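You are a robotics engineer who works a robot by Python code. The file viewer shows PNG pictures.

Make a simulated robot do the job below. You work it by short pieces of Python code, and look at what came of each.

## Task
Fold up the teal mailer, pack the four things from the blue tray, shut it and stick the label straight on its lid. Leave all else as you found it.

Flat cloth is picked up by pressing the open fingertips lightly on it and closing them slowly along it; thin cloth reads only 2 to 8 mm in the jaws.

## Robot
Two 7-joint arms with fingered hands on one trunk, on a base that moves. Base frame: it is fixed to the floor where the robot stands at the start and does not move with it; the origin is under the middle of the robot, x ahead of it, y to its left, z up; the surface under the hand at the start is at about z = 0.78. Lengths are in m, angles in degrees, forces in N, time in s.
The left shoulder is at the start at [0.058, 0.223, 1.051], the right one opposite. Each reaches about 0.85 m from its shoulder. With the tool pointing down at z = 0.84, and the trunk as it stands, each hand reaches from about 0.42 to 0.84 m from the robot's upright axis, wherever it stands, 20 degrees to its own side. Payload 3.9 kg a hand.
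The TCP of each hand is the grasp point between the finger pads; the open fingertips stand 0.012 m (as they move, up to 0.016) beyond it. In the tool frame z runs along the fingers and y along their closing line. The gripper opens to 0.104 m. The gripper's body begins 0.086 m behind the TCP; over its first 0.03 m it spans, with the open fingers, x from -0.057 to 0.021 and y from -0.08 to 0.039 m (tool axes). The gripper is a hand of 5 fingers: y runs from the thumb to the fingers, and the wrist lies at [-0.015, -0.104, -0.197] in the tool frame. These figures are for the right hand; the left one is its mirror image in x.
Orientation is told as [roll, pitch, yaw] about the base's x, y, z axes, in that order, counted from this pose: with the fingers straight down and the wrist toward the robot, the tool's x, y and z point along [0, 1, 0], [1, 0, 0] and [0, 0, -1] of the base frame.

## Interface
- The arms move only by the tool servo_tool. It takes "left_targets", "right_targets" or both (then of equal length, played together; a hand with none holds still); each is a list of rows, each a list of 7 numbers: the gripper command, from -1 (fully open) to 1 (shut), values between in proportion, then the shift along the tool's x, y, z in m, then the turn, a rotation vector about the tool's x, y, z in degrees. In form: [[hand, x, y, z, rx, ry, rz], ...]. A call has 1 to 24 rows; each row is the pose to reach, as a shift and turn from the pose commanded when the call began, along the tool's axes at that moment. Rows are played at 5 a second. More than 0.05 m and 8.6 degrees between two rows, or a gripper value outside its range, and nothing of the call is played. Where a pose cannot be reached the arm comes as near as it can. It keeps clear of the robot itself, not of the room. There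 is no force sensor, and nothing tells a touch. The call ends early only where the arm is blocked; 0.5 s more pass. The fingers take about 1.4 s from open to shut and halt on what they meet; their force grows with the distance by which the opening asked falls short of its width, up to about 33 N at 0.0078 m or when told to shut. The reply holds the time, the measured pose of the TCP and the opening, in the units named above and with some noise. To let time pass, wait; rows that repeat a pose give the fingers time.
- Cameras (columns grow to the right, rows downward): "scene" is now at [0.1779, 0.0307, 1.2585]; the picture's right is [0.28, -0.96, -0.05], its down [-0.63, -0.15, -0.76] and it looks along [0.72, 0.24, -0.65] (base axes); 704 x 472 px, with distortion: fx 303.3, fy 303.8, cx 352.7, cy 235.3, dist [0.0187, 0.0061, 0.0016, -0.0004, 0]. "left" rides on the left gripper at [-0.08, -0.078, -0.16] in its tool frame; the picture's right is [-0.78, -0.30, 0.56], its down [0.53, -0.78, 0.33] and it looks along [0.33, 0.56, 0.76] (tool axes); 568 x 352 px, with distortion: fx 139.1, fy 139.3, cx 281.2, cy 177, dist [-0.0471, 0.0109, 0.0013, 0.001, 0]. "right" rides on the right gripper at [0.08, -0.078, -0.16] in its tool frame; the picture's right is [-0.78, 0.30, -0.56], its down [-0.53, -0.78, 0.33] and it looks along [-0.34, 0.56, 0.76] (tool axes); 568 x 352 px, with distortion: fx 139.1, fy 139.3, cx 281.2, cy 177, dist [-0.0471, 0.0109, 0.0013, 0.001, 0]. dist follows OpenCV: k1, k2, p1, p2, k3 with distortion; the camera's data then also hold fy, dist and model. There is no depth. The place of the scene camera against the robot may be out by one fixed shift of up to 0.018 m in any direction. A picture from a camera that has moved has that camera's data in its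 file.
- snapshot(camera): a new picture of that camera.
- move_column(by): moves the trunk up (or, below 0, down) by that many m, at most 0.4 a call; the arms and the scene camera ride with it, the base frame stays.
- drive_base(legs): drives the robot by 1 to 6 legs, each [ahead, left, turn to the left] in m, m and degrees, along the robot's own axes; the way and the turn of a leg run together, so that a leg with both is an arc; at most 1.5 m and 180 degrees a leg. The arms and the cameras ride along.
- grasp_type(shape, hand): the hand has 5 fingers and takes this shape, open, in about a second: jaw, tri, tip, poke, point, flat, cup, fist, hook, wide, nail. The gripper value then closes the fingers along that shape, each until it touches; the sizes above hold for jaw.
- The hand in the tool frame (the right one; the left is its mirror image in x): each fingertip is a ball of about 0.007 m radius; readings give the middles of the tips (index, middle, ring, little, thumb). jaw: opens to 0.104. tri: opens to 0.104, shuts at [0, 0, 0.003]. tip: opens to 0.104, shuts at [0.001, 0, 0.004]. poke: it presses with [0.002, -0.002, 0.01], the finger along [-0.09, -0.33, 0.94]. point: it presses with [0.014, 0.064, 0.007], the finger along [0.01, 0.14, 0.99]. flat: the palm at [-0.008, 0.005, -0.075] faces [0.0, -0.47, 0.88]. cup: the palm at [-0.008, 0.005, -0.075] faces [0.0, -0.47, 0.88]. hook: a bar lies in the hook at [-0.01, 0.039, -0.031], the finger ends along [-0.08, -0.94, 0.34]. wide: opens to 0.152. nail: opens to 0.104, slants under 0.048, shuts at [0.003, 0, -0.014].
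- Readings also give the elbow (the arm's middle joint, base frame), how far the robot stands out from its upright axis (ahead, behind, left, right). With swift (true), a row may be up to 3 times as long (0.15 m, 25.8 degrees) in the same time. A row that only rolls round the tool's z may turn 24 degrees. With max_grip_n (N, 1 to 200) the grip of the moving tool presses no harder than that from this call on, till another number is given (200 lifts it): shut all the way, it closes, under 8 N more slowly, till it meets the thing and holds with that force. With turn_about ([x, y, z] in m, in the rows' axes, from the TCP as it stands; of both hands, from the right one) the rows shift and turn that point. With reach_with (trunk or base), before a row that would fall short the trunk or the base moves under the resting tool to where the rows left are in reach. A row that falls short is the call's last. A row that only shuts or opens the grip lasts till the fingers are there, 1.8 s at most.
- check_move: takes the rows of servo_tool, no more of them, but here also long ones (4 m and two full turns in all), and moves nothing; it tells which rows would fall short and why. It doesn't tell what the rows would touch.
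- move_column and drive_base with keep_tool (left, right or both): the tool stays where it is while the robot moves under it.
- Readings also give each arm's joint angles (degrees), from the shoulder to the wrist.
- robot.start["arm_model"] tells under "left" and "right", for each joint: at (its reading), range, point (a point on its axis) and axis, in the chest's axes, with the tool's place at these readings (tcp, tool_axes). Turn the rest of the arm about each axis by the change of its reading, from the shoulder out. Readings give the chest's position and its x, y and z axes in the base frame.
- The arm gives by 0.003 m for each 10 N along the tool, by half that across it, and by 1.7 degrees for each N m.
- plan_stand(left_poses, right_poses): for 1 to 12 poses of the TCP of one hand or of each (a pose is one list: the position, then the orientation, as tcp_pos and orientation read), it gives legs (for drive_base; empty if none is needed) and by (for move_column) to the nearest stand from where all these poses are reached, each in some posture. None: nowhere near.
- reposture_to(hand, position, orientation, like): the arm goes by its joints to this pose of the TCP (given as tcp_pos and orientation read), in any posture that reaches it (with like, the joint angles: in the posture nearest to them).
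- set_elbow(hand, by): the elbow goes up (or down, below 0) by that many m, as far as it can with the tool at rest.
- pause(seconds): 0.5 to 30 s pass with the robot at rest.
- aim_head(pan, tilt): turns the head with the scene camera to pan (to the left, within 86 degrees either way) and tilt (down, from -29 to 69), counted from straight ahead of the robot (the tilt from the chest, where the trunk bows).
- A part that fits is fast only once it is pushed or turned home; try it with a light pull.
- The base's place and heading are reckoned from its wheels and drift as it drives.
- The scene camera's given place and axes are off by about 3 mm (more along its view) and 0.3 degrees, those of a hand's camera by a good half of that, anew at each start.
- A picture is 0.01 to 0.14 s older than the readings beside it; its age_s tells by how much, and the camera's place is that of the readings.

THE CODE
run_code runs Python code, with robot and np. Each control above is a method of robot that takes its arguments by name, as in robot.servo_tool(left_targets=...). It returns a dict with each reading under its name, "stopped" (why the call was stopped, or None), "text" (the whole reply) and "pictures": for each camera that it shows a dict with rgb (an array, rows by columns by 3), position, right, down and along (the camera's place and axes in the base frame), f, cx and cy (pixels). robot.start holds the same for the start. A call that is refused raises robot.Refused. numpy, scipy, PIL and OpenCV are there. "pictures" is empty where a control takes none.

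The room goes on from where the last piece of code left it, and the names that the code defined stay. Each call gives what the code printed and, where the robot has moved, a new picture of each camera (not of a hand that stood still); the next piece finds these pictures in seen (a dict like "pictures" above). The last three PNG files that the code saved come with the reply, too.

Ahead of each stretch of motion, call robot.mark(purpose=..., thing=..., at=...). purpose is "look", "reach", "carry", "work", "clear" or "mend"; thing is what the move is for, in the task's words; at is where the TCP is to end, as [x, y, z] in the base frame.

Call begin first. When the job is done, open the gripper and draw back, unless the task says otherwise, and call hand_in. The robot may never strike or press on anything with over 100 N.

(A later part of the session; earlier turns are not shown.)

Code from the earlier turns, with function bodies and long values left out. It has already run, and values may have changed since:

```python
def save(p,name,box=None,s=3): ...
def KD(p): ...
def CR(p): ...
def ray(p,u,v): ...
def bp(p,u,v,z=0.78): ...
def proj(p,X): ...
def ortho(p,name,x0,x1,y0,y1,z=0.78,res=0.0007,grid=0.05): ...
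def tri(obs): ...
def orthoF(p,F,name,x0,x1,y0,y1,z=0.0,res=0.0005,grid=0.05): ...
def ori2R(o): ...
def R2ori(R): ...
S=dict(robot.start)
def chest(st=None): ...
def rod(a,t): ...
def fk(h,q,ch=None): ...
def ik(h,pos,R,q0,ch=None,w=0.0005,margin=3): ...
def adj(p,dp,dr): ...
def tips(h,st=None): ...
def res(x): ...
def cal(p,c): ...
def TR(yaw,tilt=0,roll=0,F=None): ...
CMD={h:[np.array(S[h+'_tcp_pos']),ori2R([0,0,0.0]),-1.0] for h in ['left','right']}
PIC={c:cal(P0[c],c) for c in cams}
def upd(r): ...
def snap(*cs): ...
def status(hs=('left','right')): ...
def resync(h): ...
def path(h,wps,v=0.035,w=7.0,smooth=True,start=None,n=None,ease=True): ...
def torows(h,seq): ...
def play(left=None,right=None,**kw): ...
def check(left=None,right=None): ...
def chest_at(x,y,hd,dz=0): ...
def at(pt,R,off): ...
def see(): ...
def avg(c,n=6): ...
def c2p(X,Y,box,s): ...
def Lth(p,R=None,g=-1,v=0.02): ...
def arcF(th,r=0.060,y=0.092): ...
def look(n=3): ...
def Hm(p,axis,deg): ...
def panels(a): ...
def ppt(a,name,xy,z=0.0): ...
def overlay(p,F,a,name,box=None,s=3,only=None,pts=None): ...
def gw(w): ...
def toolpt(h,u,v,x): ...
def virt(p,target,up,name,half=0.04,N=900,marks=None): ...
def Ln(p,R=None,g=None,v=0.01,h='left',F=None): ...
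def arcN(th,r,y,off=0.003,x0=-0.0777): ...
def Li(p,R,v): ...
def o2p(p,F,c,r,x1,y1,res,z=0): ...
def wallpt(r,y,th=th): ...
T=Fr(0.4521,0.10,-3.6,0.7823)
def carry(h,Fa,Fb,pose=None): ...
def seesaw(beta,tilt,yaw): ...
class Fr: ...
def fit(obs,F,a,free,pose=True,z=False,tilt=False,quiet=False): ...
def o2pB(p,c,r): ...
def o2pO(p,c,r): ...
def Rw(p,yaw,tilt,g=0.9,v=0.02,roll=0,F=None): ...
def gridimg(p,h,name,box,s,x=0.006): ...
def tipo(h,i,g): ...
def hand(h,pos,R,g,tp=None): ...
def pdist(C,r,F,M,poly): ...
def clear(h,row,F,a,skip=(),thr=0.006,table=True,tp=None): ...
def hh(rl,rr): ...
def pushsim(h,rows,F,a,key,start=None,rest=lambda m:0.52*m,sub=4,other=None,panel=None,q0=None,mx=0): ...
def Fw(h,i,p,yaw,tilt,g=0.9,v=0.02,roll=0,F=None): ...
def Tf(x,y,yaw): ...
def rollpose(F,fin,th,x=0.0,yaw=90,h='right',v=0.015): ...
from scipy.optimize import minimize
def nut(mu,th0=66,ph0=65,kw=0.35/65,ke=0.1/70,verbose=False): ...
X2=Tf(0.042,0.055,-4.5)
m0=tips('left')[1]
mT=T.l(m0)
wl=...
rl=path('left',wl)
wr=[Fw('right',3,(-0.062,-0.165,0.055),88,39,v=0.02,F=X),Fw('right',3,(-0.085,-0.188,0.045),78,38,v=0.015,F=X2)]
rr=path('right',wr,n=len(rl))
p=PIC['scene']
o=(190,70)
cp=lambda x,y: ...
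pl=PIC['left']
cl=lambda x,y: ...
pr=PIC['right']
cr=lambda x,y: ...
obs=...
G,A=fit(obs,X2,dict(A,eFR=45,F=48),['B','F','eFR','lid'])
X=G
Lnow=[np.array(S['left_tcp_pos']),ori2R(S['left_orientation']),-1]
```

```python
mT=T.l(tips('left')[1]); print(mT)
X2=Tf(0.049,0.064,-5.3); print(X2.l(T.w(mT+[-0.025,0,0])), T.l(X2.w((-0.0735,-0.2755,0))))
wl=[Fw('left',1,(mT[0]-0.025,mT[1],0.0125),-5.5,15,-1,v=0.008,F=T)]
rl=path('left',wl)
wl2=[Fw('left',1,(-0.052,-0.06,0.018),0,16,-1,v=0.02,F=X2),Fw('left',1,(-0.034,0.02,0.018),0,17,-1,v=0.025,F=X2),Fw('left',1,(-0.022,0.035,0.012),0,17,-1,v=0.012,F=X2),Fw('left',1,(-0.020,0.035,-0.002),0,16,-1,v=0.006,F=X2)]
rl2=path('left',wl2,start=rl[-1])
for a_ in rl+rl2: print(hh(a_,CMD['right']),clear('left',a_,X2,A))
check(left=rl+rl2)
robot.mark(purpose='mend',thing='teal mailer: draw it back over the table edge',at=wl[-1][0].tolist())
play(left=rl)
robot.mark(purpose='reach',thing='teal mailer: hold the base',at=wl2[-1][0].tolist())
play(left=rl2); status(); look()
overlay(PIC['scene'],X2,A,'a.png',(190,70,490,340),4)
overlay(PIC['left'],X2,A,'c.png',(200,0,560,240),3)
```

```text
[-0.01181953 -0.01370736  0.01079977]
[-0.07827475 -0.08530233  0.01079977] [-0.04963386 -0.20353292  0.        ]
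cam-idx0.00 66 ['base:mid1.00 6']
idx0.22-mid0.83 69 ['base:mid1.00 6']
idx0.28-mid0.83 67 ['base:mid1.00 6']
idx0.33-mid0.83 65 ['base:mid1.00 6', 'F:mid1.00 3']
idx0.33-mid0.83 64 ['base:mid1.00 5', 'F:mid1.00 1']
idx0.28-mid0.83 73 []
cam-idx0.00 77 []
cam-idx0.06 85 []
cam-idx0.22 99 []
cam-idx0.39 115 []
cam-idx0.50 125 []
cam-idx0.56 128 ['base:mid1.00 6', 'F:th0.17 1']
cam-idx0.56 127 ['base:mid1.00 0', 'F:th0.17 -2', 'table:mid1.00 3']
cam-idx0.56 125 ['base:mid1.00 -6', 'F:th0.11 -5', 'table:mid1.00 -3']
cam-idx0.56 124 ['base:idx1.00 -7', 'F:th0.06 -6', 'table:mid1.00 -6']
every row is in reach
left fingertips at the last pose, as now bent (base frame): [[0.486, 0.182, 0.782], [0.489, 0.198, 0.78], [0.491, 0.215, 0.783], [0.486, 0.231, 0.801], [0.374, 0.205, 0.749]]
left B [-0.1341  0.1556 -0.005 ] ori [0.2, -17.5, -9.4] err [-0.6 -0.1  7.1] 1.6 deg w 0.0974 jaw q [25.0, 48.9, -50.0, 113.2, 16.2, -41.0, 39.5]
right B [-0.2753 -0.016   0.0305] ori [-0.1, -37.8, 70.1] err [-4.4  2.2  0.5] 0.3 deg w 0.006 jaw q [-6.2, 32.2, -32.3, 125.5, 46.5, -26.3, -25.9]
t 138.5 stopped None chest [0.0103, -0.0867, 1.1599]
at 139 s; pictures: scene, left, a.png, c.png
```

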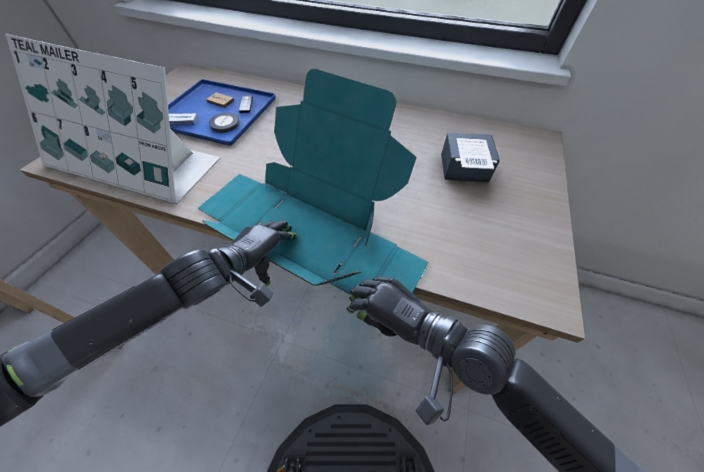

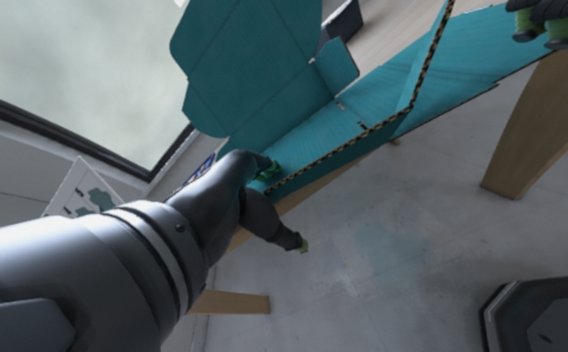

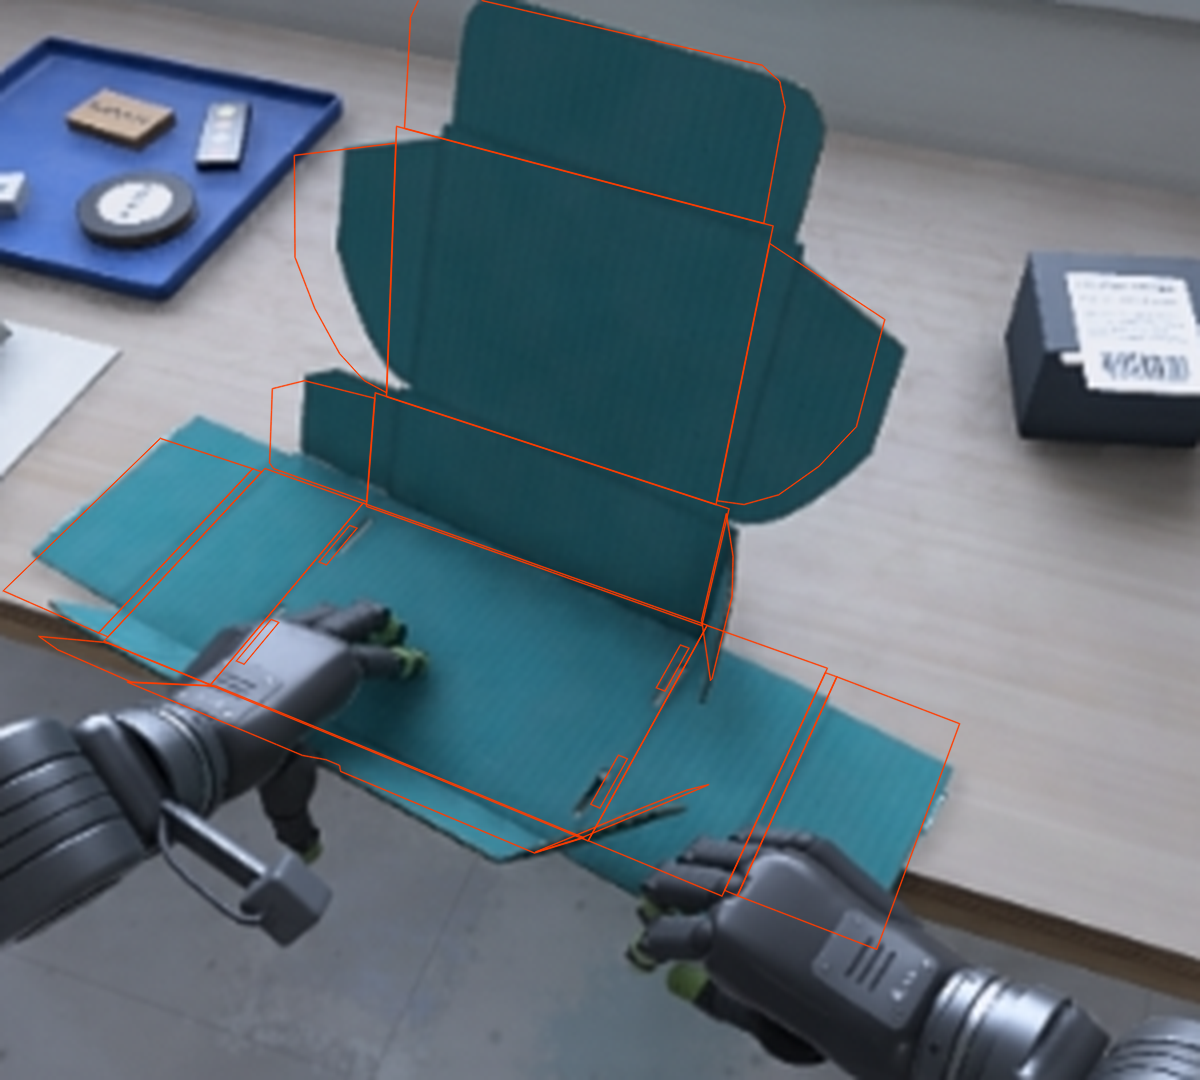

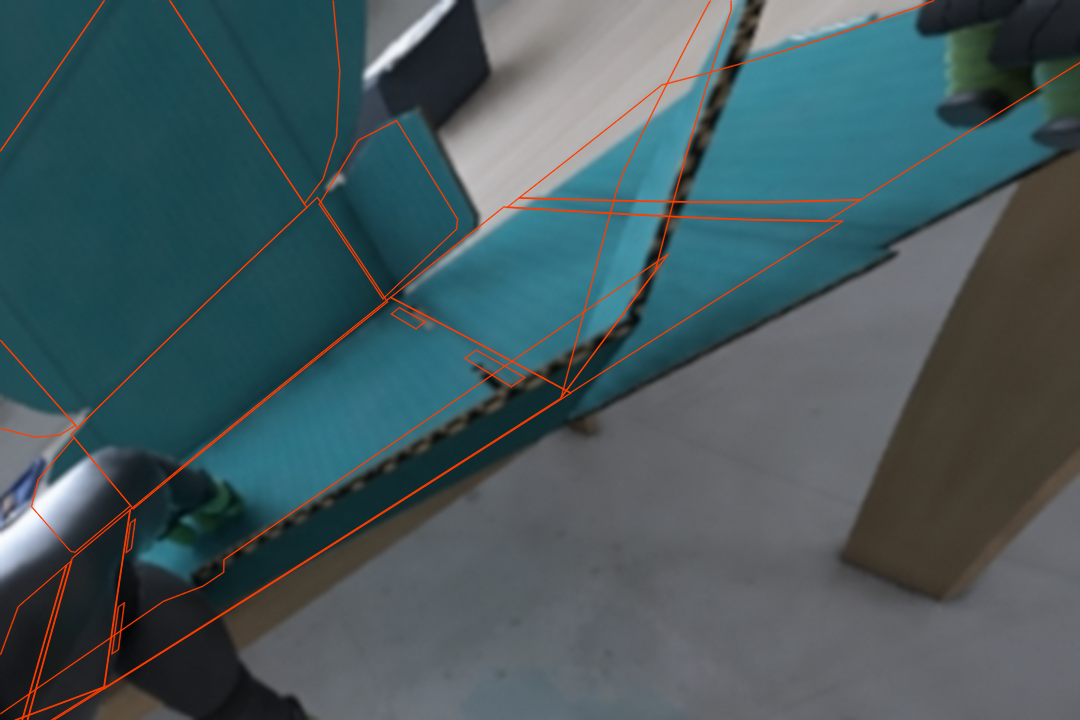

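```python
p=PIC['scene']; o=(190,70); cp=lambda x,y:c2p(x,y,o,4)
pl=PIC['left']; cl=lambda x,y:c2p(x,y,(200,0),3)
obs=[(p,cp(198,416),'iL',(0.0735,0.2755)),(p,cp(32,551),'iL',(-0.0735,0.2755)),(p,cp(951,768),'iR',(0.0735,-0.2755)),(p,cp(356,532),'base',(0.042,0.114)),(p,cp(669,686),'base',(0.042,-0.114)),(p,cp(592,791),'base',(-0.042,-0.114)),(pl,cl(897,253),'oR',(-0.079,-0.1955)),(pl,cl(572,419),'base',(-0.079,-0.12)),
(p,cp(335,369),'eBL',(0.1475,0.168)),(p,cp(305,375),'eBL',(0.1355,0.1916)),(p,cp(498,860),'F',(-0.1545,-0.117)),(p,cp(50,601),'eFL',(-0.1355,0.1916)),(p,cp(687,807),'eFR',(-0.1355,-0.1916)),(p,cp(906,349),'dR',(0.279,-0.175)),(pl,cl(415,108),'eBR',(0.1355,-0.1916)),(pl,cl(478,217),'eBR',(0.0825,-0.19)),(pl,cl(634,324),'F',(-0.1545,-0.117))]
G,A=fit(obs,X2,dict(A,eFR=43,F=50),['B','F','eFR','lid','eBR'])
X=G
overlay(PIC['scene'],X,A,'a.png',(190,50,450,310),4)
overlay(PIC['left'],X,A,'b.png',(200,0,560,240),3)
print(X.l(tips('left')).round(3),X.l(tips('right')).round(3))
Lnow=[np.array(S['left_tcp_pos']),ori2R(S['left_orientation']),-1]
print(clear('left',Lnow,X,A,thr=0.02,tp=S['left_fingertips']),S['left_fingertips'])
print(T.l(X.w((-0.0735,-0.2755,0))))
```

```text
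pose [0.5059 0.1606 0.7823] T [0.0499 0.0639 0.    ] yaw -14.86 pitch 0.0 roll 0.0 {'B': 61.8, 'F': 53.7, 'eFR': 41.2, 'lid': 6.3, 'eBR': 65.2} res [0.2, -0.1, -0.5, 0.8, 1.3, -0.3, 0.1, 0.5, 0.4, -0.5, -0.0, 0.6, -1.0, -0.4, -1.4, 1.4, 1.2, -0.1, 0.9, -0.2, 0.1, -0.2, 0.4, 0.1, -7.2, 2.0, -0.1, -0.2, 0.4, -1.1, -0.3, 1.3, 0.9, -2.6]
[[-0.023  0.015  0.009]
 [-0.023  0.032  0.008]
 [-0.027  0.048  0.011]
 [-0.037  0.063  0.028]
 [-0.137  0.011 -0.027]] [[-0.12  -0.194  0.031]
 [-0.104 -0.195  0.032]
 [-0.087 -0.199  0.034]
 [-0.073 -0.205  0.046]
 [-0.117 -0.211  0.019]]
['base:mid1.00 1', 'F:th0.11 1', 'table:mid1.00 4'] [[-0.0061, 0.0602, 0.0019], [0.0108, 0.061, 0.0032], [0.0277, 0.0594, 0.0001], [0.0434, 0.0572, -0.0186], [0.0005, -0.059, 0.0016]]
[-0.07600729 -0.19196805  0.        ]
at 139 s; pictures: a.png, b.png
```

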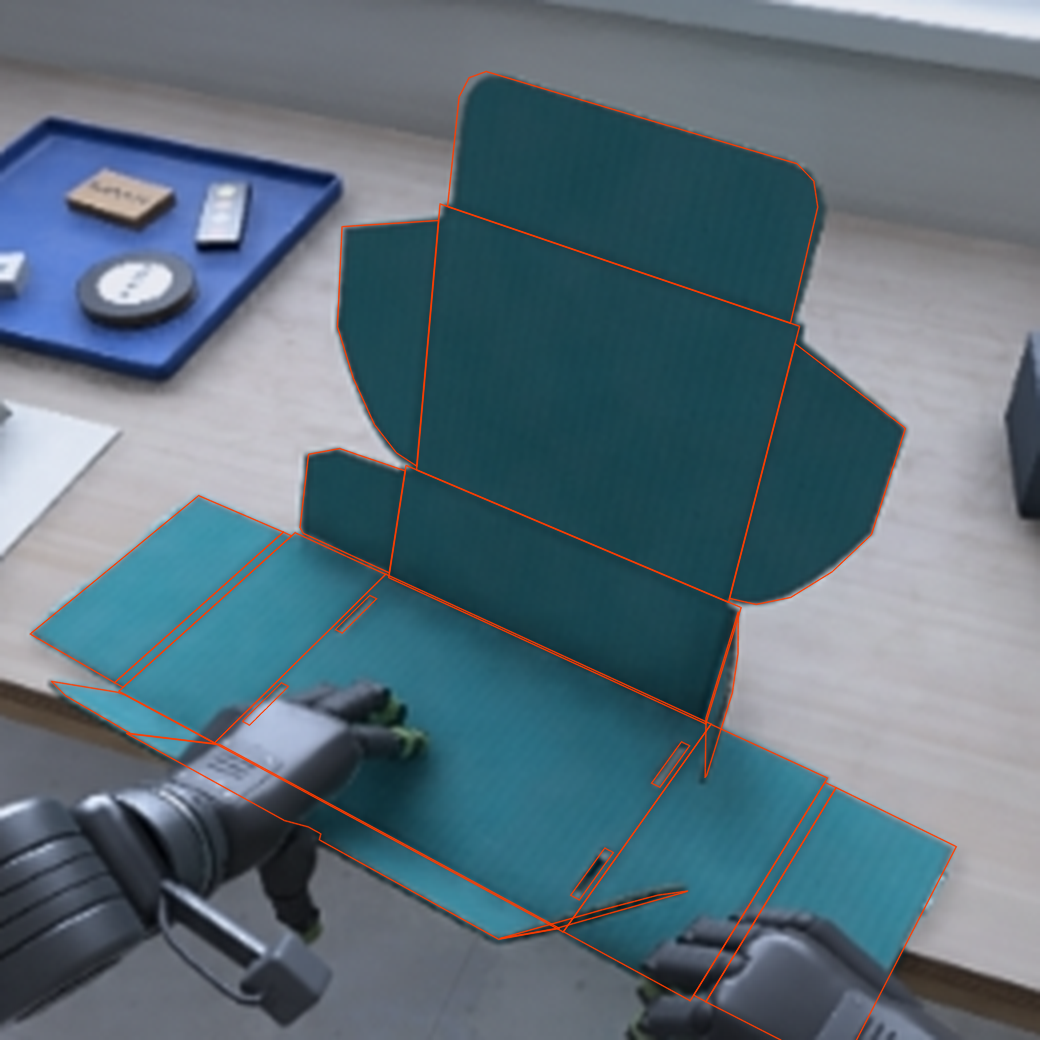

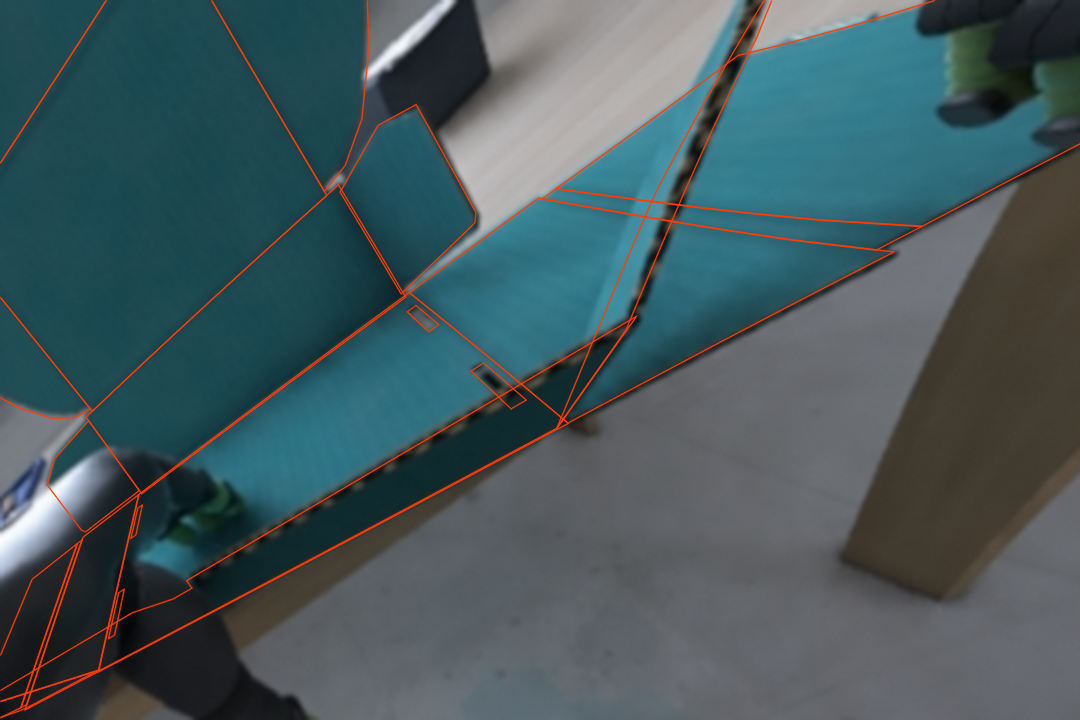

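```python
h='left'
mL=X.l(at(CMD['left'][0],CMD['left'][1],-tipo('left',1,-1))); print('cmd mid',mL)
for tl in (12,8,4,0,-4,-8,-12):
    w=Fw('left',1,(-0.023,0.032,0.008),3,tl+1.6,-1)
    pushsim('left',[w],X,dict(A,F=40),'F',start=Lnow,sub=6,rest=lambda m:40)
h='right'
w3=[Fw(h,3,(-0.048,-0.170,0.047),82,38,v=0.018),Fw(h,0,(-0.046,-0.137,0.045),90,39,v=0.018),Fw(h,0,(-0.038,-0.11,0.044),98,40,v=0.014),Fw(h,0,(-0.050,-0.081,0.042),100,40,v=0.011)]
r3=path(h,w3)
a=pushsim(h,r3,X,dict(A,F=72),'eFR',other=Lnow,mx=83)
w4=[Fw(h,0,(-0.045,-0.125,0.05),96,41,v=0.02),Fw(h,0,(-0.06,-0.20,0.058),90,44,0.8,v=0.035),Fw(h,1,(-0.05,-0.298,0.03),86,52,0.8,v=0.04),Fw(h,1,(-0.048,-0.300,-0.016),86,56,0.7,v=0.025),Fw(h,1,(-0.048,-0.275,-0.024),86,56,0.7,v=0.015)]
r4=path(h,w4,start=r3[-1])
a=pushsim(h,r4,X,a,'eFR',start=r3[-1],other=Lnow)
check(right=r3+r4)
```

```text
cmd mid [-0.02439722  0.03268286 -0.002     ]
0 [-0.081  0.018 -0.002] F 57 th0.17 d0 at(-0.167,0.012,-0.014) ['base:mid1.00 1', 'table:mid1.00 4']  ik0 [ 30  50 -53 112  26 -43  34]
0 [-0.081  0.018  0.002] F 59 th0.22 d1 at(-0.167,0.013,-0.013) ['base:mid1.00 1', 'table:mid1.00 4']  ik0 [ 34  49 -53 112  31 -48  31]
0 [-0.081  0.018  0.006] F 59 th0.28 d0 at(-0.168,0.013,-0.009) ['base:mid1.00 1', 'table:mid1.00 4']  ik0 [ 36  48 -54 111  35 -54  29]
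0 [-0.081  0.018  0.01 ] F 58 th0.39 d0 at(-0.165,0.013,-0.009) ['base:mid1.00 1', 'table:mid1.00 4']  ik0 [ 39  47 -53 110  39 -59  27]
0 [-0.081  0.018  0.014] F 59 th0.50 d1 at(-0.162,0.014,-0.012) ['base:mid1.00 1', 'table:mid1.00 4']  ik0 [ 41  45 -53 109  42 -65  25]
0 [-0.081  0.018  0.019] F 61 th0.56 d1 at(-0.162,0.014,-0.011) ['base:mid1.00 1', 'table:mid1.00 4']  ik0 [ 44  43 -53 107  45 -70  24]
0 [-0.08   0.018  0.023] F 62 th0.61 d0 at(-0.163,0.014,-0.010) ['base:mid1.00 1', 'table:mid1.00 4']  ik0 [ 46  41 -53 104  48 -75  23]
0 [-0.106 -0.197  0.028] eFR 41 lit0.83 d21 at(-0.131,-0.201,-0.030) [] cam-idx0.56 122 ik0 [ -5  31 -32 124  46 -27 -26]
1 [-0.098 -0.182  0.029] eFR 41 lit0.83 d5 at(-0.129,-0.196,-0.015) [] cam-idx0.50 115 ik0 [ -3  27 -32 122  44 -29 -25]
2 [-0.09  -0.167  0.03 ] eFR 50 lit0.83 d0 at(-0.128,-0.189,-0.011) [] cam-idx0.44 109 ik0 [ -1  24 -32 120  42 -30 -24]
3 [-0.075 -0.16   0.033] eFR 61 lit0.83 d1 at(-0.126,-0.196,-0.010) [] cam-idx0.44 116 ik0 [  4  27 -34 118  49 -29 -26]
4 [-0.059 -0.154  0.037] eFR 72 ring0.83 d1 at(-0.122,-0.188,-0.012) [] cam-idx0.50 124 ik0 [  9  29 -36 114  57 -29 -30]
5 [-0.043 -0.148  0.041] eFR 79 mid0.83 d0 at(-0.124,-0.183,-0.011) [] idx0.11-idx0.83 128 ik0 [ 14  31 -37 111  67 -29 -36]
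6 [-0.037 -0.137  0.042] eFR 90 mid1.00 d0 at(-0.107,-0.182,-0.010) [] idx0.17-idx0.83 118 ik0 [ 18  30 -38 107  76 -30 -44]
7 [-0.033 -0.124  0.041] eFR 102 idx1.00 d0 at(-0.110,-0.168,-0.010) [] idx0.22-idx0.83 107 ik0 [ 21  28 -38 102  84 -34 -52]
8 [-0.033 -0.113  0.04 ] eFR 114 idx1.00 d1 at(-0.110,-0.169,-0.011) [] idx0.22-idx0.83 97 ik0 [ 22  26 -39  99  86 -35 -55]
9 [-0.037 -0.104  0.04 ] eFR 125 idx1.00 d0 at(-0.110,-0.168,-0.010) [] idx0.50-mid1.00 86 ik0 [ 23  25 -40  98  86 -36 -55]
10 [-0.041 -0.094  0.039] eFR 136 idx1.00 d0 at(-0.111,-0.170,-0.010) [] idx0.44-mid0.94 76 ik0 [ 24  23 -41  97  86 -36 -55]
11 [-0.042 -0.09   0.039] eFR 141 idx1.00 d1 at(-0.111,-0.171,-0.011) [] idx0.44-mid0.94 72 ik0 [ 25  22 -41  96  85 -36 -55]
0 [-0.041 -0.1    0.041] eFR 131 idx1.00 d0 at(-0.113,-0.166,-0.010) [] idx0.44-mid1.00 82 ik0 [ 19  19 -32  98  80 -42 -56]
1 [-0.039 -0.119  0.044] eFR 109 idx1.00 d0 at(-0.115,-0.163,-0.010) [] idx0.17-idx0.83 101 ik0 [ 16  21 -31 102  80 -41 -55]
2 [-0.04  -0.142  0.047] eFR 86 mid1.00 d0 at(-0.114,-0.181,-0.010) [] idx0.06-idx0.83 123 ik0 [ 12  24 -28 106  81 -40 -54]
3 [-0.047 -0.176  0.05 ] eFR 74 ring1.00 d20 at(-0.117,-0.202,-0.028) [] cam-idx0.61 145 ik0 [  6  27 -25 112  82 -37 -55]
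4 [-0.054 -0.209  0.052] eFR 74 ring1.00 d54 at(-0.122,-0.206,-0.062) [] cam-idx0.83 160 ik0 [ -2  31 -21 117  85 -34 -58]
5 [-0.057 -0.246  0.042] eFR 74 mid1.00 d92 at(-0.116,-0.195,-0.101) [] cam-idx0.83 187 ik0 [-11  29 -13 117  97 -37 -73]
6 [-0.06  -0.284  0.03 ] eFR 74 mid1.00 d130 at(-0.106,-0.199,-0.140) [] cam-idx0.83 218 ik0 [-19  26  -4 116 108 -42 -87]
7 [-0.061 -0.309  0.014] eFR 74 mid1.00 d156 at(-0.092,-0.200,-0.166) [] cam-idx0.83 244 ik0 [-23  23   1 112 115 -49 -96]
8 [-0.06 -0.31 -0.01] eFR 74 mid1.00 d159 at(-0.070,-0.195,-0.169) [] cam-idx0.83 253 ik0 [ -22   19    2  105  118  -53 -103]
9 [-0.06  -0.307 -0.028] eFR 74 mid1.00 d159 at(-0.054,-0.189,-0.166) [] cam-idx0.83 258 ik0 [ -20   17    2  100  120  -56 -108]
10 [-0.06  -0.293 -0.033] eFR 74 mid1.00 d147 at(-0.050,-0.184,-0.153) ['iR:idx0.83 5'] cam-idx0.83 249 ik0 [ -19   16    0   99  118  -55 -108]
11 [-0.06  -0.286 -0.035] eFR 74 mid1.00 d141 at(-0.048,-0.182,-0.147) ['iR:mid0.83 1'] cam-idx0.83 245 ik0 [ -18   16   -1   99  118  -55 -108]
every row is in reach
right fingertips at the last pose, as now bent (base frame): [[0.371, -0.089, 0.754], [0.387, -0.096, 0.755], [0.401, -0.103, 0.757], [0.413, -0.116, 0.766], [0.373, -0.103, 0.738]]
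at 139 s; pictures: scene
```

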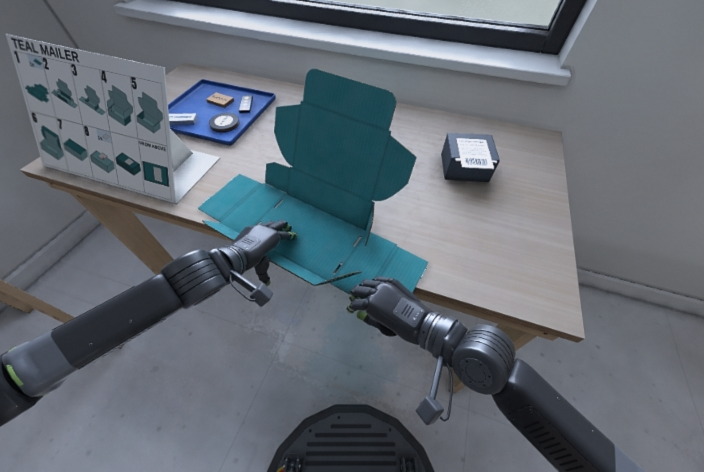

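```python
for tl in (14,8,2):
  for g in (-0.7,-0.45,-0.2,0,0.1):
    w=Fw('left',1,(-0.023,0.032,0.008),3,tl+1,g); print(tl,g,end=' ')
    pushsim('left',[w],X,dict(A,F=40),'F',start=Lnow,sub=6,rest=lambda m:40)
```

```text
14 -0.7 0 [-0.073  0.018 -0.001] F 64 th0.11 d0 at(-0.166,0.013,-0.015) ['base:mid1.00 1', 'table:mid1.00 4']  ik0 [ 30  49 -53 111  25 -42  34]
14 -0.45 0 [-0.067  0.019  0.   ] F 71 th0.11 d1 at(-0.163,0.013,-0.019) ['base:mid1.00 1', 'table:mid1.00 4']  ik0 [ 31  49 -53 110  25 -42  34]
14 -0.2 0 [-0.061  0.019  0.002] F 76 th0.11 d0 at(-0.161,0.013,-0.019) ['base:mid1.00 1', 'table:mid1.00 4']  ik0 [ 32  48 -53 110  26 -42  33]
14 0 0 [-0.056  0.019  0.003] F 81 th0.94 d1 at(-0.079,0.017,-0.012) ['base:mid1.00 1', 'table:mid1.00 4']  ik0 [ 33  47 -53 109  26 -43  33]
14 0.1 0 [-0.053  0.019  0.004] F 118 lit0.39 d-5 at(-0.158,0.065,0.002) ['base:th1.00 -2', 'table:mid1.00 4']  ik0 [ 33  47 -53 109  27 -43  33]
8 -0.7 0 [-0.074  0.018  0.004] F 68 th0.22 d0 at(-0.163,0.013,-0.017) ['base:mid1.00 1', 'table:mid1.00 4']  ik0 [ 35  48 -54 111  32 -50  30]
8 -0.45 0 [-0.067  0.019  0.005] F 75 th0.17 d1 at(-0.165,0.014,-0.017) ['base:mid1.00 1', 'table:mid1.00 4']  ik0 [ 36  47 -54 110  32 -50  30]
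8 -0.2 0 [-0.061  0.019  0.006] F 81 th0.17 d1 at(-0.162,0.014,-0.018) ['base:mid1.00 1', 'table:mid1.00 4']  ik0 [ 37  46 -54 109  33 -50  29]
8 0 0 [-0.056  0.019  0.007] F 85 th0.22 d0 at(-0.156,0.014,-0.019) ['base:mid1.00 1', 'table:mid1.00 4']  ik0 [ 37  46 -54 108  33 -50  29]
8 0.1 0 [-0.054  0.019  0.007] F 123 th1.00 d-4 at(-0.077,0.018,-0.006) ['base:th1.00 -3', 'table:mid1.00 4']  ik0 [ 37  45 -54 108  33 -51  29]
2 -0.7 0 [-0.074  0.018  0.009] F 71 th0.28 d1 at(-0.165,0.014,-0.014) ['base:mid1.00 1', 'table:mid1.00 4']  ik0 [ 39  46 -54 109  38 -58  27]
2 -0.45 0 [-0.067  0.019  0.01 ] F 78 th0.28 d0 at(-0.161,0.014,-0.016) ['base:mid1.00 1', 'table:mid1.00 4']  ik0 [ 39  45 -54 108  38 -58  27]
2 -0.2 0 [-0.061  0.019  0.01 ] F 85 th0.22 d1 at(-0.164,0.015,-0.017) ['base:mid1.00 1', 'table:mid1.00 4']  ik0 [ 40  44 -54 107  38 -58  26]
2 0 0 [-0.056  0.019  0.01 ] F 90 th0.28 d1 at(-0.157,0.015,-0.018) ['base:mid1.00 1', 'table:mid1.00 4']  ik0 [ 41  43 -54 106  39 -58  26]
2 0.1 0 [-0.053  0.019  0.01 ] F 127 th1.00 d-0 at(-0.082,0.018,-0.010) ['base:th1.00 1', 'table:mid1.00 4']  ik0 [ 41  43 -54 106  39 -58  26]
at 139 s; pictures: none, as the robot has not moved
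```

```python
yl=R2ori(CMD['left'][1])[2]-X.yaw; print(yl)
wl=[Fw('left',1,(-0.0244,0.0327,-0.002),yl,3,-0.7)]
rl=path('left',wl,w=4)
robot.mark(purpose='work',thing='teal mailer: right front ear',at=r3[-1][0].tolist())
play(left=rl,right=r3); status(); look(); print(S['left_fingertips'],X.l(tips('left')).round(3))
overlay(PIC['scene'],X,dict(A,F=70,eFR=138),'a.png',(190,70,490,340),4)
overlay(PIC['left'],X,dict(A,F=70,eFR=138),'c.png',(200,0,560,240),3)
```

```text
5.95841563295296
left B [-0.1271  0.1518  0.0101] ori [0.0, -4.7, -9.2] err [ 1.  -1.   8.5] 1.7 deg w 0.09 jaw q [37.7, 46.1, -54.1, 111.2, 33.1, -57.6, 32.7]
right B [-0.1548  0.0462  0.0418] ori [-0.1, -40.0, 85.2] err [-0.7  0.7  0.6] 0.1 deg w 0.0059 jaw q [27.2, 25.2, -45.1, 96.8, 87.7, -32.2, -54.5]
t 142.3 stopped None chest [0.0103, -0.0856, 1.1589]
[[-0.0058, 0.0515, 0.0038], [0.0114, 0.0568, 0.0028], [0.0291, 0.05, -0.0002], [0.0423, 0.0521, -0.0152], [0.0, -0.0527, 0.0028]] [[-0.021  0.015  0.008]
 [-0.018  0.033  0.01 ]
 [-0.027  0.05   0.012]
 [-0.027  0.063  0.027]
 [-0.125  0.011  0.001]]
at 142 s; pictures: scene, right, left, a.png, c.png
```

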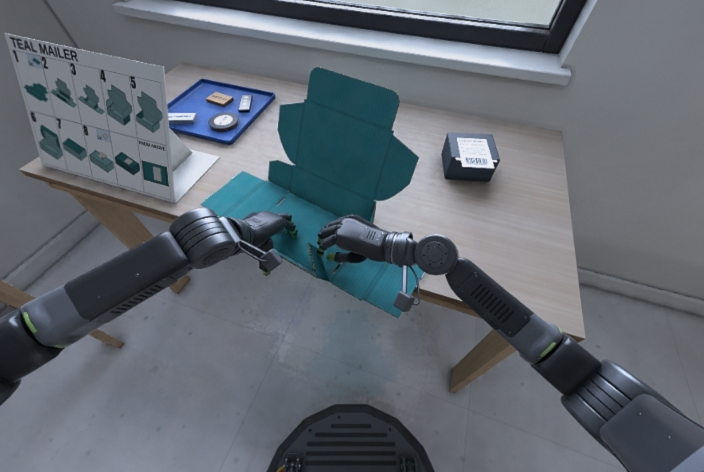

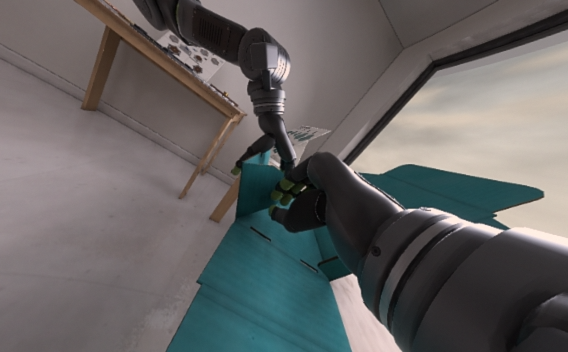

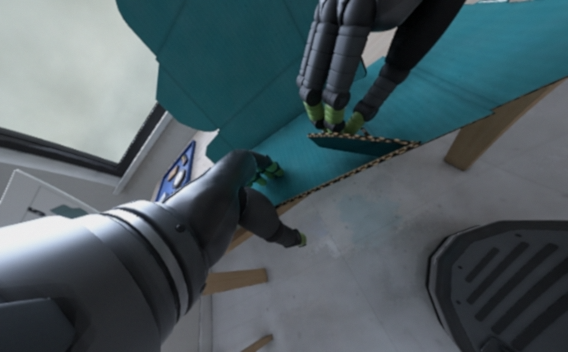

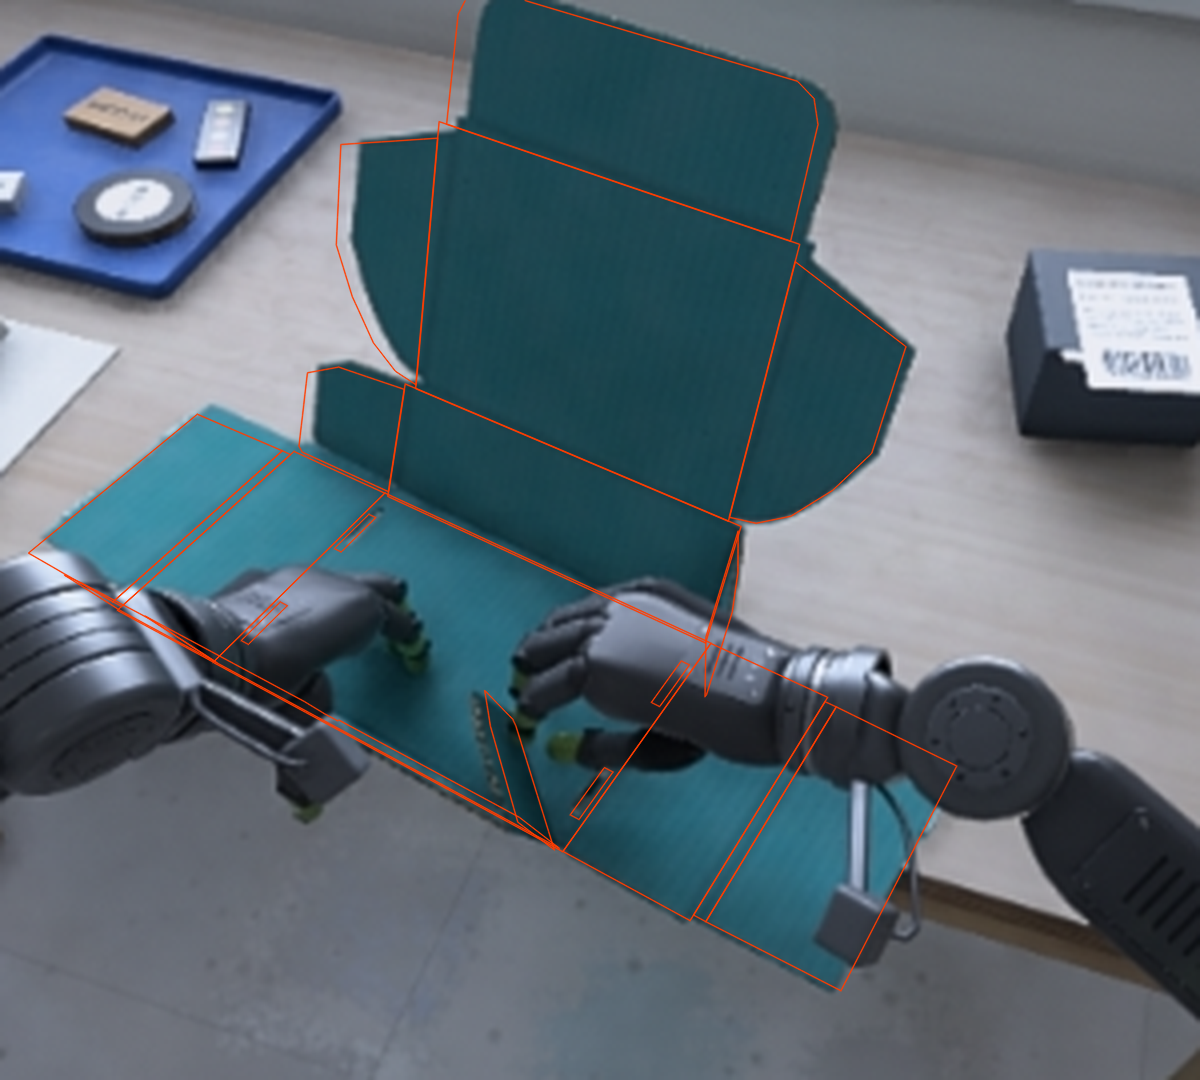

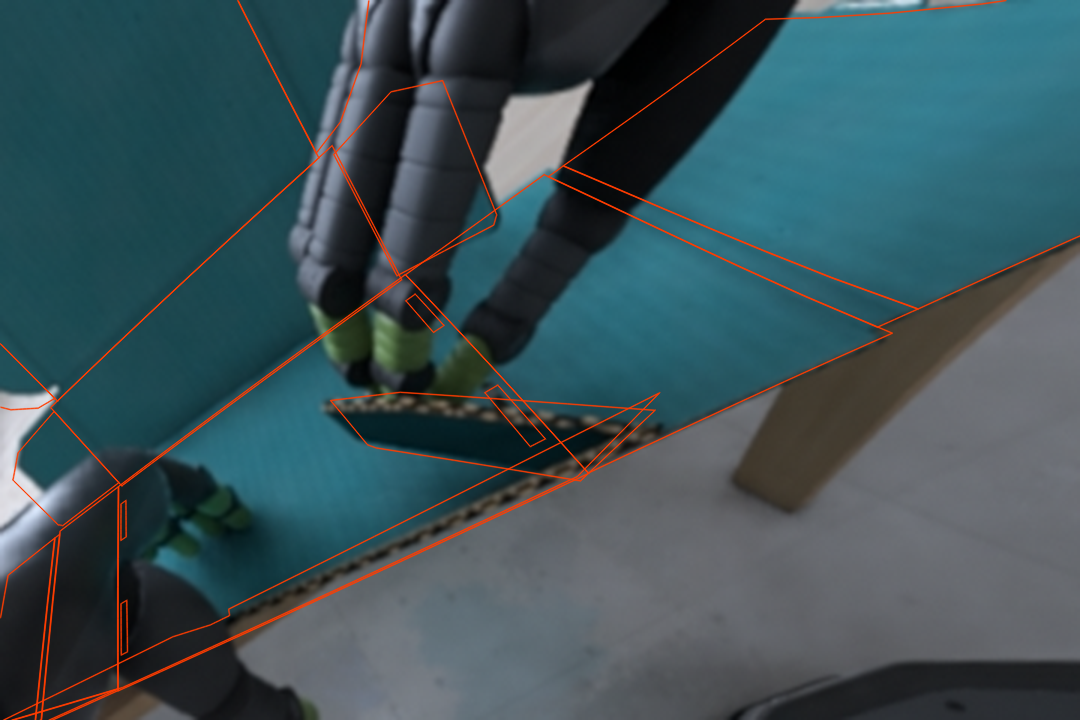

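```python
p=PIC['scene']; o=(190,70); cp=lambda x,y:c2p(x,y,o,4)
pl=PIC['left']; cl=lambda x,y:c2p(x,y,(200,0),3)
obs=[(p,cp(212,404),'iL',(0.0735,0.2755)),(p,cp(837,993),'iR',(-0.0735,-0.2755)),(p,cp(366,523),'base',(0.042,0.114)),(p,cp(591,793),'base',(-0.042,-0.114)),(pl,cl(892,335),'oR',(-0.079,-0.1955)),(pl,cl(549,170),'oR',(0.079,-0.1955)),
(p,cp(350,361),'eBL',(0.1475,0.168)),(p,cp(318,366),'eBL',(0.1355,0.1916)),(p,cp(915,351),'dR',(0.279,-0.175)),(pl,cl(660,428),'F',(-0.1545,-0.117)),(pl,cl(323,407),'eFR',(-0.1355,-0.1916))]
G,A=fit(obs,X,dict(A,eFR=138,F=65),['B','F','eFR','lid'])
X=G; h='right'
Lnow=[np.array(S['left_tcp_pos']),ori2R(S['left_orientation']),-0.7]
w4=[Fw(h,0,(-0.045,-0.125,0.05),96,41,v=0.02),Fw(h,0,(-0.06,-0.20,0.058),90,44,0.8,v=0.035),Fw(h,1,(-0.045,-0.298,0.03),87,52,0.8,v=0.04),Fw(h,1,(-0.043,-0.300,-0.016),87,56,0.7,v=0.025),Fw(h,1,(-0.043,-0.274,-0.025),87,56,0.7,v=0.015)]
r4=path(h,w4)
def flap(gam,r,off): 
    c,s=np.cos(np.radians(gam)),np.sin(np.radians(gam)); return r*c+off*s, r*s-off*c
w5=[]
for gam,r,off,x,yaw,tilt,g in [(8,0.150,0.019,-0.043,87,56,0.7),(20,0.148,0.016,-0.043,87,56,0.6),(35,0.144,0.013,-0.04,88,55,0.45),(50,0.142,0.011,-0.035,89,52,0.25),(65,0.140,0.0105,-0.024,90,48,0.0),(80,0.140,0.0105,-0.012,90,45,-0.25),(90,0.140,0.0105,-0.004,90,42,-0.45)]:
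    u,z=flap(gam,r,off); w5.append(Fw(h,1,(x,-0.12-u,z),yaw,tilt,g,v=0.016))
r5=path(h,w5,start=r4[-1])
a=pushsim(h,r4[6:]+r5,X,dict(A,eFR=90,eBR=90),'oR',panel=['oR','sR','iR'],start=r4[5],other=Lnow)
check(right=r4+r5)
```

```text
pose [0.5102 0.1587 0.7823] T [0.0543 0.0623 0.    ] yaw -16.55 pitch 0.0 roll 0.0 {'B': 65.0, 'F': 64.7, 'eFR': 138.7, 'lid': 1.9} res [0.5, 0.2, -0.5, 0.5, 0.0, 0.8, 0.2, -0.6, -1.6, 1.4, 0.9, 0.3, -0.2, 0.2, 0.3, 0.2, -0.0, -0.0, 0.8, -0.8, 1.4, 0.4]
0 [-0.056 -0.286  0.029] oR 0 th1.00 d16 at(-0.056,-0.292,0.017) [] cam-idx0.83 219 ik0 [-19  32  -8 116 114 -36 -91]
1 [-0.056 -0.309  0.012] oR 0 idx1.00 d23 at(-0.062,-0.298,0.020) [] cam-idx0.83 246 ik0 [ -23   27   -3  112  121  -43 -100]
2 [-0.055 -0.311 -0.012] oR 0 idx1.00 d17 at(-0.061,-0.299,-0.003) [] cam-idx0.83 259 ik0 [ -22   24   -2  105  124  -49 -107]
3 [-0.055 -0.306 -0.029] oR 0 idx0.89 d16 at(-0.061,-0.298,-0.009) [] cam-idx0.83 264 ik0 [ -21   21   -2  101  125  -51 -111]
4 [-0.055 -0.292 -0.034] oR 0 idx0.83 d5 at(-0.062,-0.286,-0.009) [] cam-idx0.78 257 ik0 [ -19   20   -4   99  124  -50 -111]
5 [-0.055 -0.285 -0.036] oR 0 mid0.83 d1 at(-0.044,-0.281,-0.010) [] cam-idx0.72 253 ik0 [ -18   20   -5   99  123  -50 -111]
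6 [-0.055 -0.285 -0.027] oR 3 idx0.78 d0 at(-0.062,-0.282,-0.008) [] cam-idx0.78 248 ik0 [ -18   20   -5  101  123  -49 -109]
7 [-0.055 -0.283 -0.012] oR 9 idx0.78 d1 at(-0.062,-0.282,-0.009) [] cam-idx0.83 238 ik0 [ -19   22   -5  104  122  -47 -107]
8 [-0.055 -0.281  0.004] oR 15 idx0.78 d1 at(-0.062,-0.281,-0.010) [] cam-idx0.83 227 ik0 [ -19   23   -5  107  121  -45 -104]
9 [-0.055 -0.278  0.019] oR 21 mid0.83 d2 at(-0.044,-0.279,-0.012) [] cam-idx0.83 217 ik0 [ -19   24   -6  110  120  -43 -101]
10 [-0.054 -0.272  0.033] oR 27 mid0.83 d1 at(-0.043,-0.278,-0.012) [] cam-idx0.83 205 ik0 [-18  26  -7 113 119 -40 -97]
11 [-0.052 -0.266  0.047] oR 33 mid0.83 d1 at(-0.042,-0.278,-0.012) [] cam-idx0.83 193 ik0 [-17  27  -8 115 117 -38 -93]
12 [-0.051 -0.258  0.06 ] oR 39 mid0.83 d1 at(-0.040,-0.278,-0.011) [] cam-idx0.83 182 ik0 [-15  30 -10 117 114 -35 -88]
13 [-0.048 -0.248  0.072] oR 46 mid0.83 d2 at(-0.038,-0.277,-0.013) [] cam-idx0.83 169 ik0 [-12  32 -13 119 110 -32 -82]
14 [-0.046 -0.238  0.084] oR 52 mid0.83 d1 at(-0.035,-0.278,-0.012) [] cam-idx0.94 158 ik0 [ -8  35 -16 120 105 -29 -74]
15 [-0.04  -0.226  0.092] oR 59 mid0.83 d3 at(-0.030,-0.277,-0.013) [] cam-idx0.94 147 ik0 [ -3  37 -20 121  98 -27 -64]
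16 [-0.035 -0.214  0.1  ] oR 65 mid0.89 d1 at(-0.024,-0.272,-0.012) [] cam-idx1.00 138 ik0 [  2  38 -22 121  89 -28 -53]
17 [-0.029 -0.201  0.105] oR 72 mid1.00 d1 at(-0.018,-0.260,-0.011) [] cam-idx1.00 131 ik0 [  5  36 -23 121  83 -30 -46]
18 [-0.024 -0.187  0.11 ] oR 79 mid1.00 d1 at(-0.013,-0.261,-0.011) [] cam-idx1.00 125 ik0 [  9  34 -24 120  77 -32 -40]
19 [-0.018 -0.173  0.112] oR 86 mid1.00 d0 at(-0.007,-0.261,-0.010) [] cam-idx0.94 121 ik0 [ 12  32 -25 118  71 -36 -34]
20 [-0.015 -0.167  0.113] oR 90 mid1.00 d2 at(-0.004,-0.261,-0.012) [] cam-idx0.89 120 ik0 [ 14  31 -26 118  69 -37 -32]
every row is in reach
right fingertips at the last pose, as now bent (base frame): [[0.445, 0.016, 0.899], [0.462, 0.011, 0.899], [0.476, 0.004, 0.902], [0.489, -0.006, 0.913], [0.446, -0.001, 0.886]]
at 142 s; pictures: scene
```

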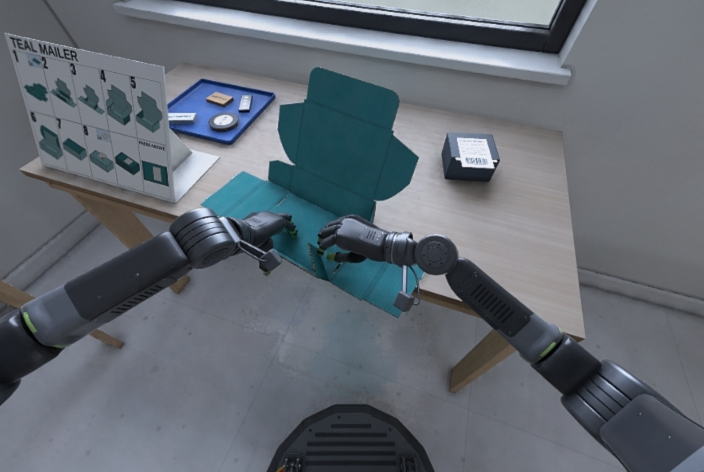

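```python
w4[-1]=Fw(h,1,(-0.043,-0.269,-0.029),87,56,0.7,v=0.015); w4[-2]=Fw(h,1,(-0.043,-0.298,-0.02),87,56,0.7,v=0.025)
r4=path(h,w4)
w5=[]
for gam,r,off,x,yaw,tilt,g in [(8,0.145,0.022,-0.043,87,56,0.7),(20,0.144,0.017,-0.043,87,56,0.6),(35,0.142,0.013,-0.04,88,55,0.45),(50,0.141,0.011,-0.035,89,52,0.25),(65,0.140,0.0105,-0.024,90,48,0.0),(80,0.140,0.0105,-0.012,90,45,-0.25),(90,0.140,0.0105,-0.004,90,42,-0.45)]:
    u,z=flap(gam,r,off); w5.append(Fw(h,1,(x,-0.12-u,z),yaw,tilt,g,v=0.015))
robot.mark(purpose='reach',thing='teal mailer: right side wall',at=w4[-1][0].tolist())
play(right=r4)
look(); P1={k:PIC[k] for k in PIC}
robot.mark(purpose='work',thing='teal mailer: right side wall',at=w5[3][0].tolist())
play(right=path(h,w5[:4])); status(); look()
overlay(P1['left'],X,dict(A,eFR=70),'b.png',(200,0,560,240),3)
overlay(PIC['scene'],X,dict(A,eFR=75,eBR=75,oR=50),'a.png',(190,70,490,340),4)
overlay(PIC['left'],X,dict(A,eFR=75,eBR=75,oR=50),'c.png',(200,0,560,240),3)
```

```text
left B [-0.1261  0.1517  0.0097] ori [0.1, -4.8, -9.1] err [ 2.  -0.8  8.1] 1.8 deg w 0.0889 jaw q [37.8, 45.9, -54.1, 110.7, 33.0, -57.3, 32.6]
right B [-0.2364 -0.0797  0.0855] ori [-0.1, -52.3, 72.5] err [-0.8 -1.   1.2] 0.3 deg w 0.0395 jaw q [-6.2, 40.7, -21.5, 120.2, 114.2, -22.5, -81.0]
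t 148.8 stopped None chest [0.0102, -0.0879, 1.1607]
at 149 s; pictures: scene, right, b.png, a.png, c.png
```

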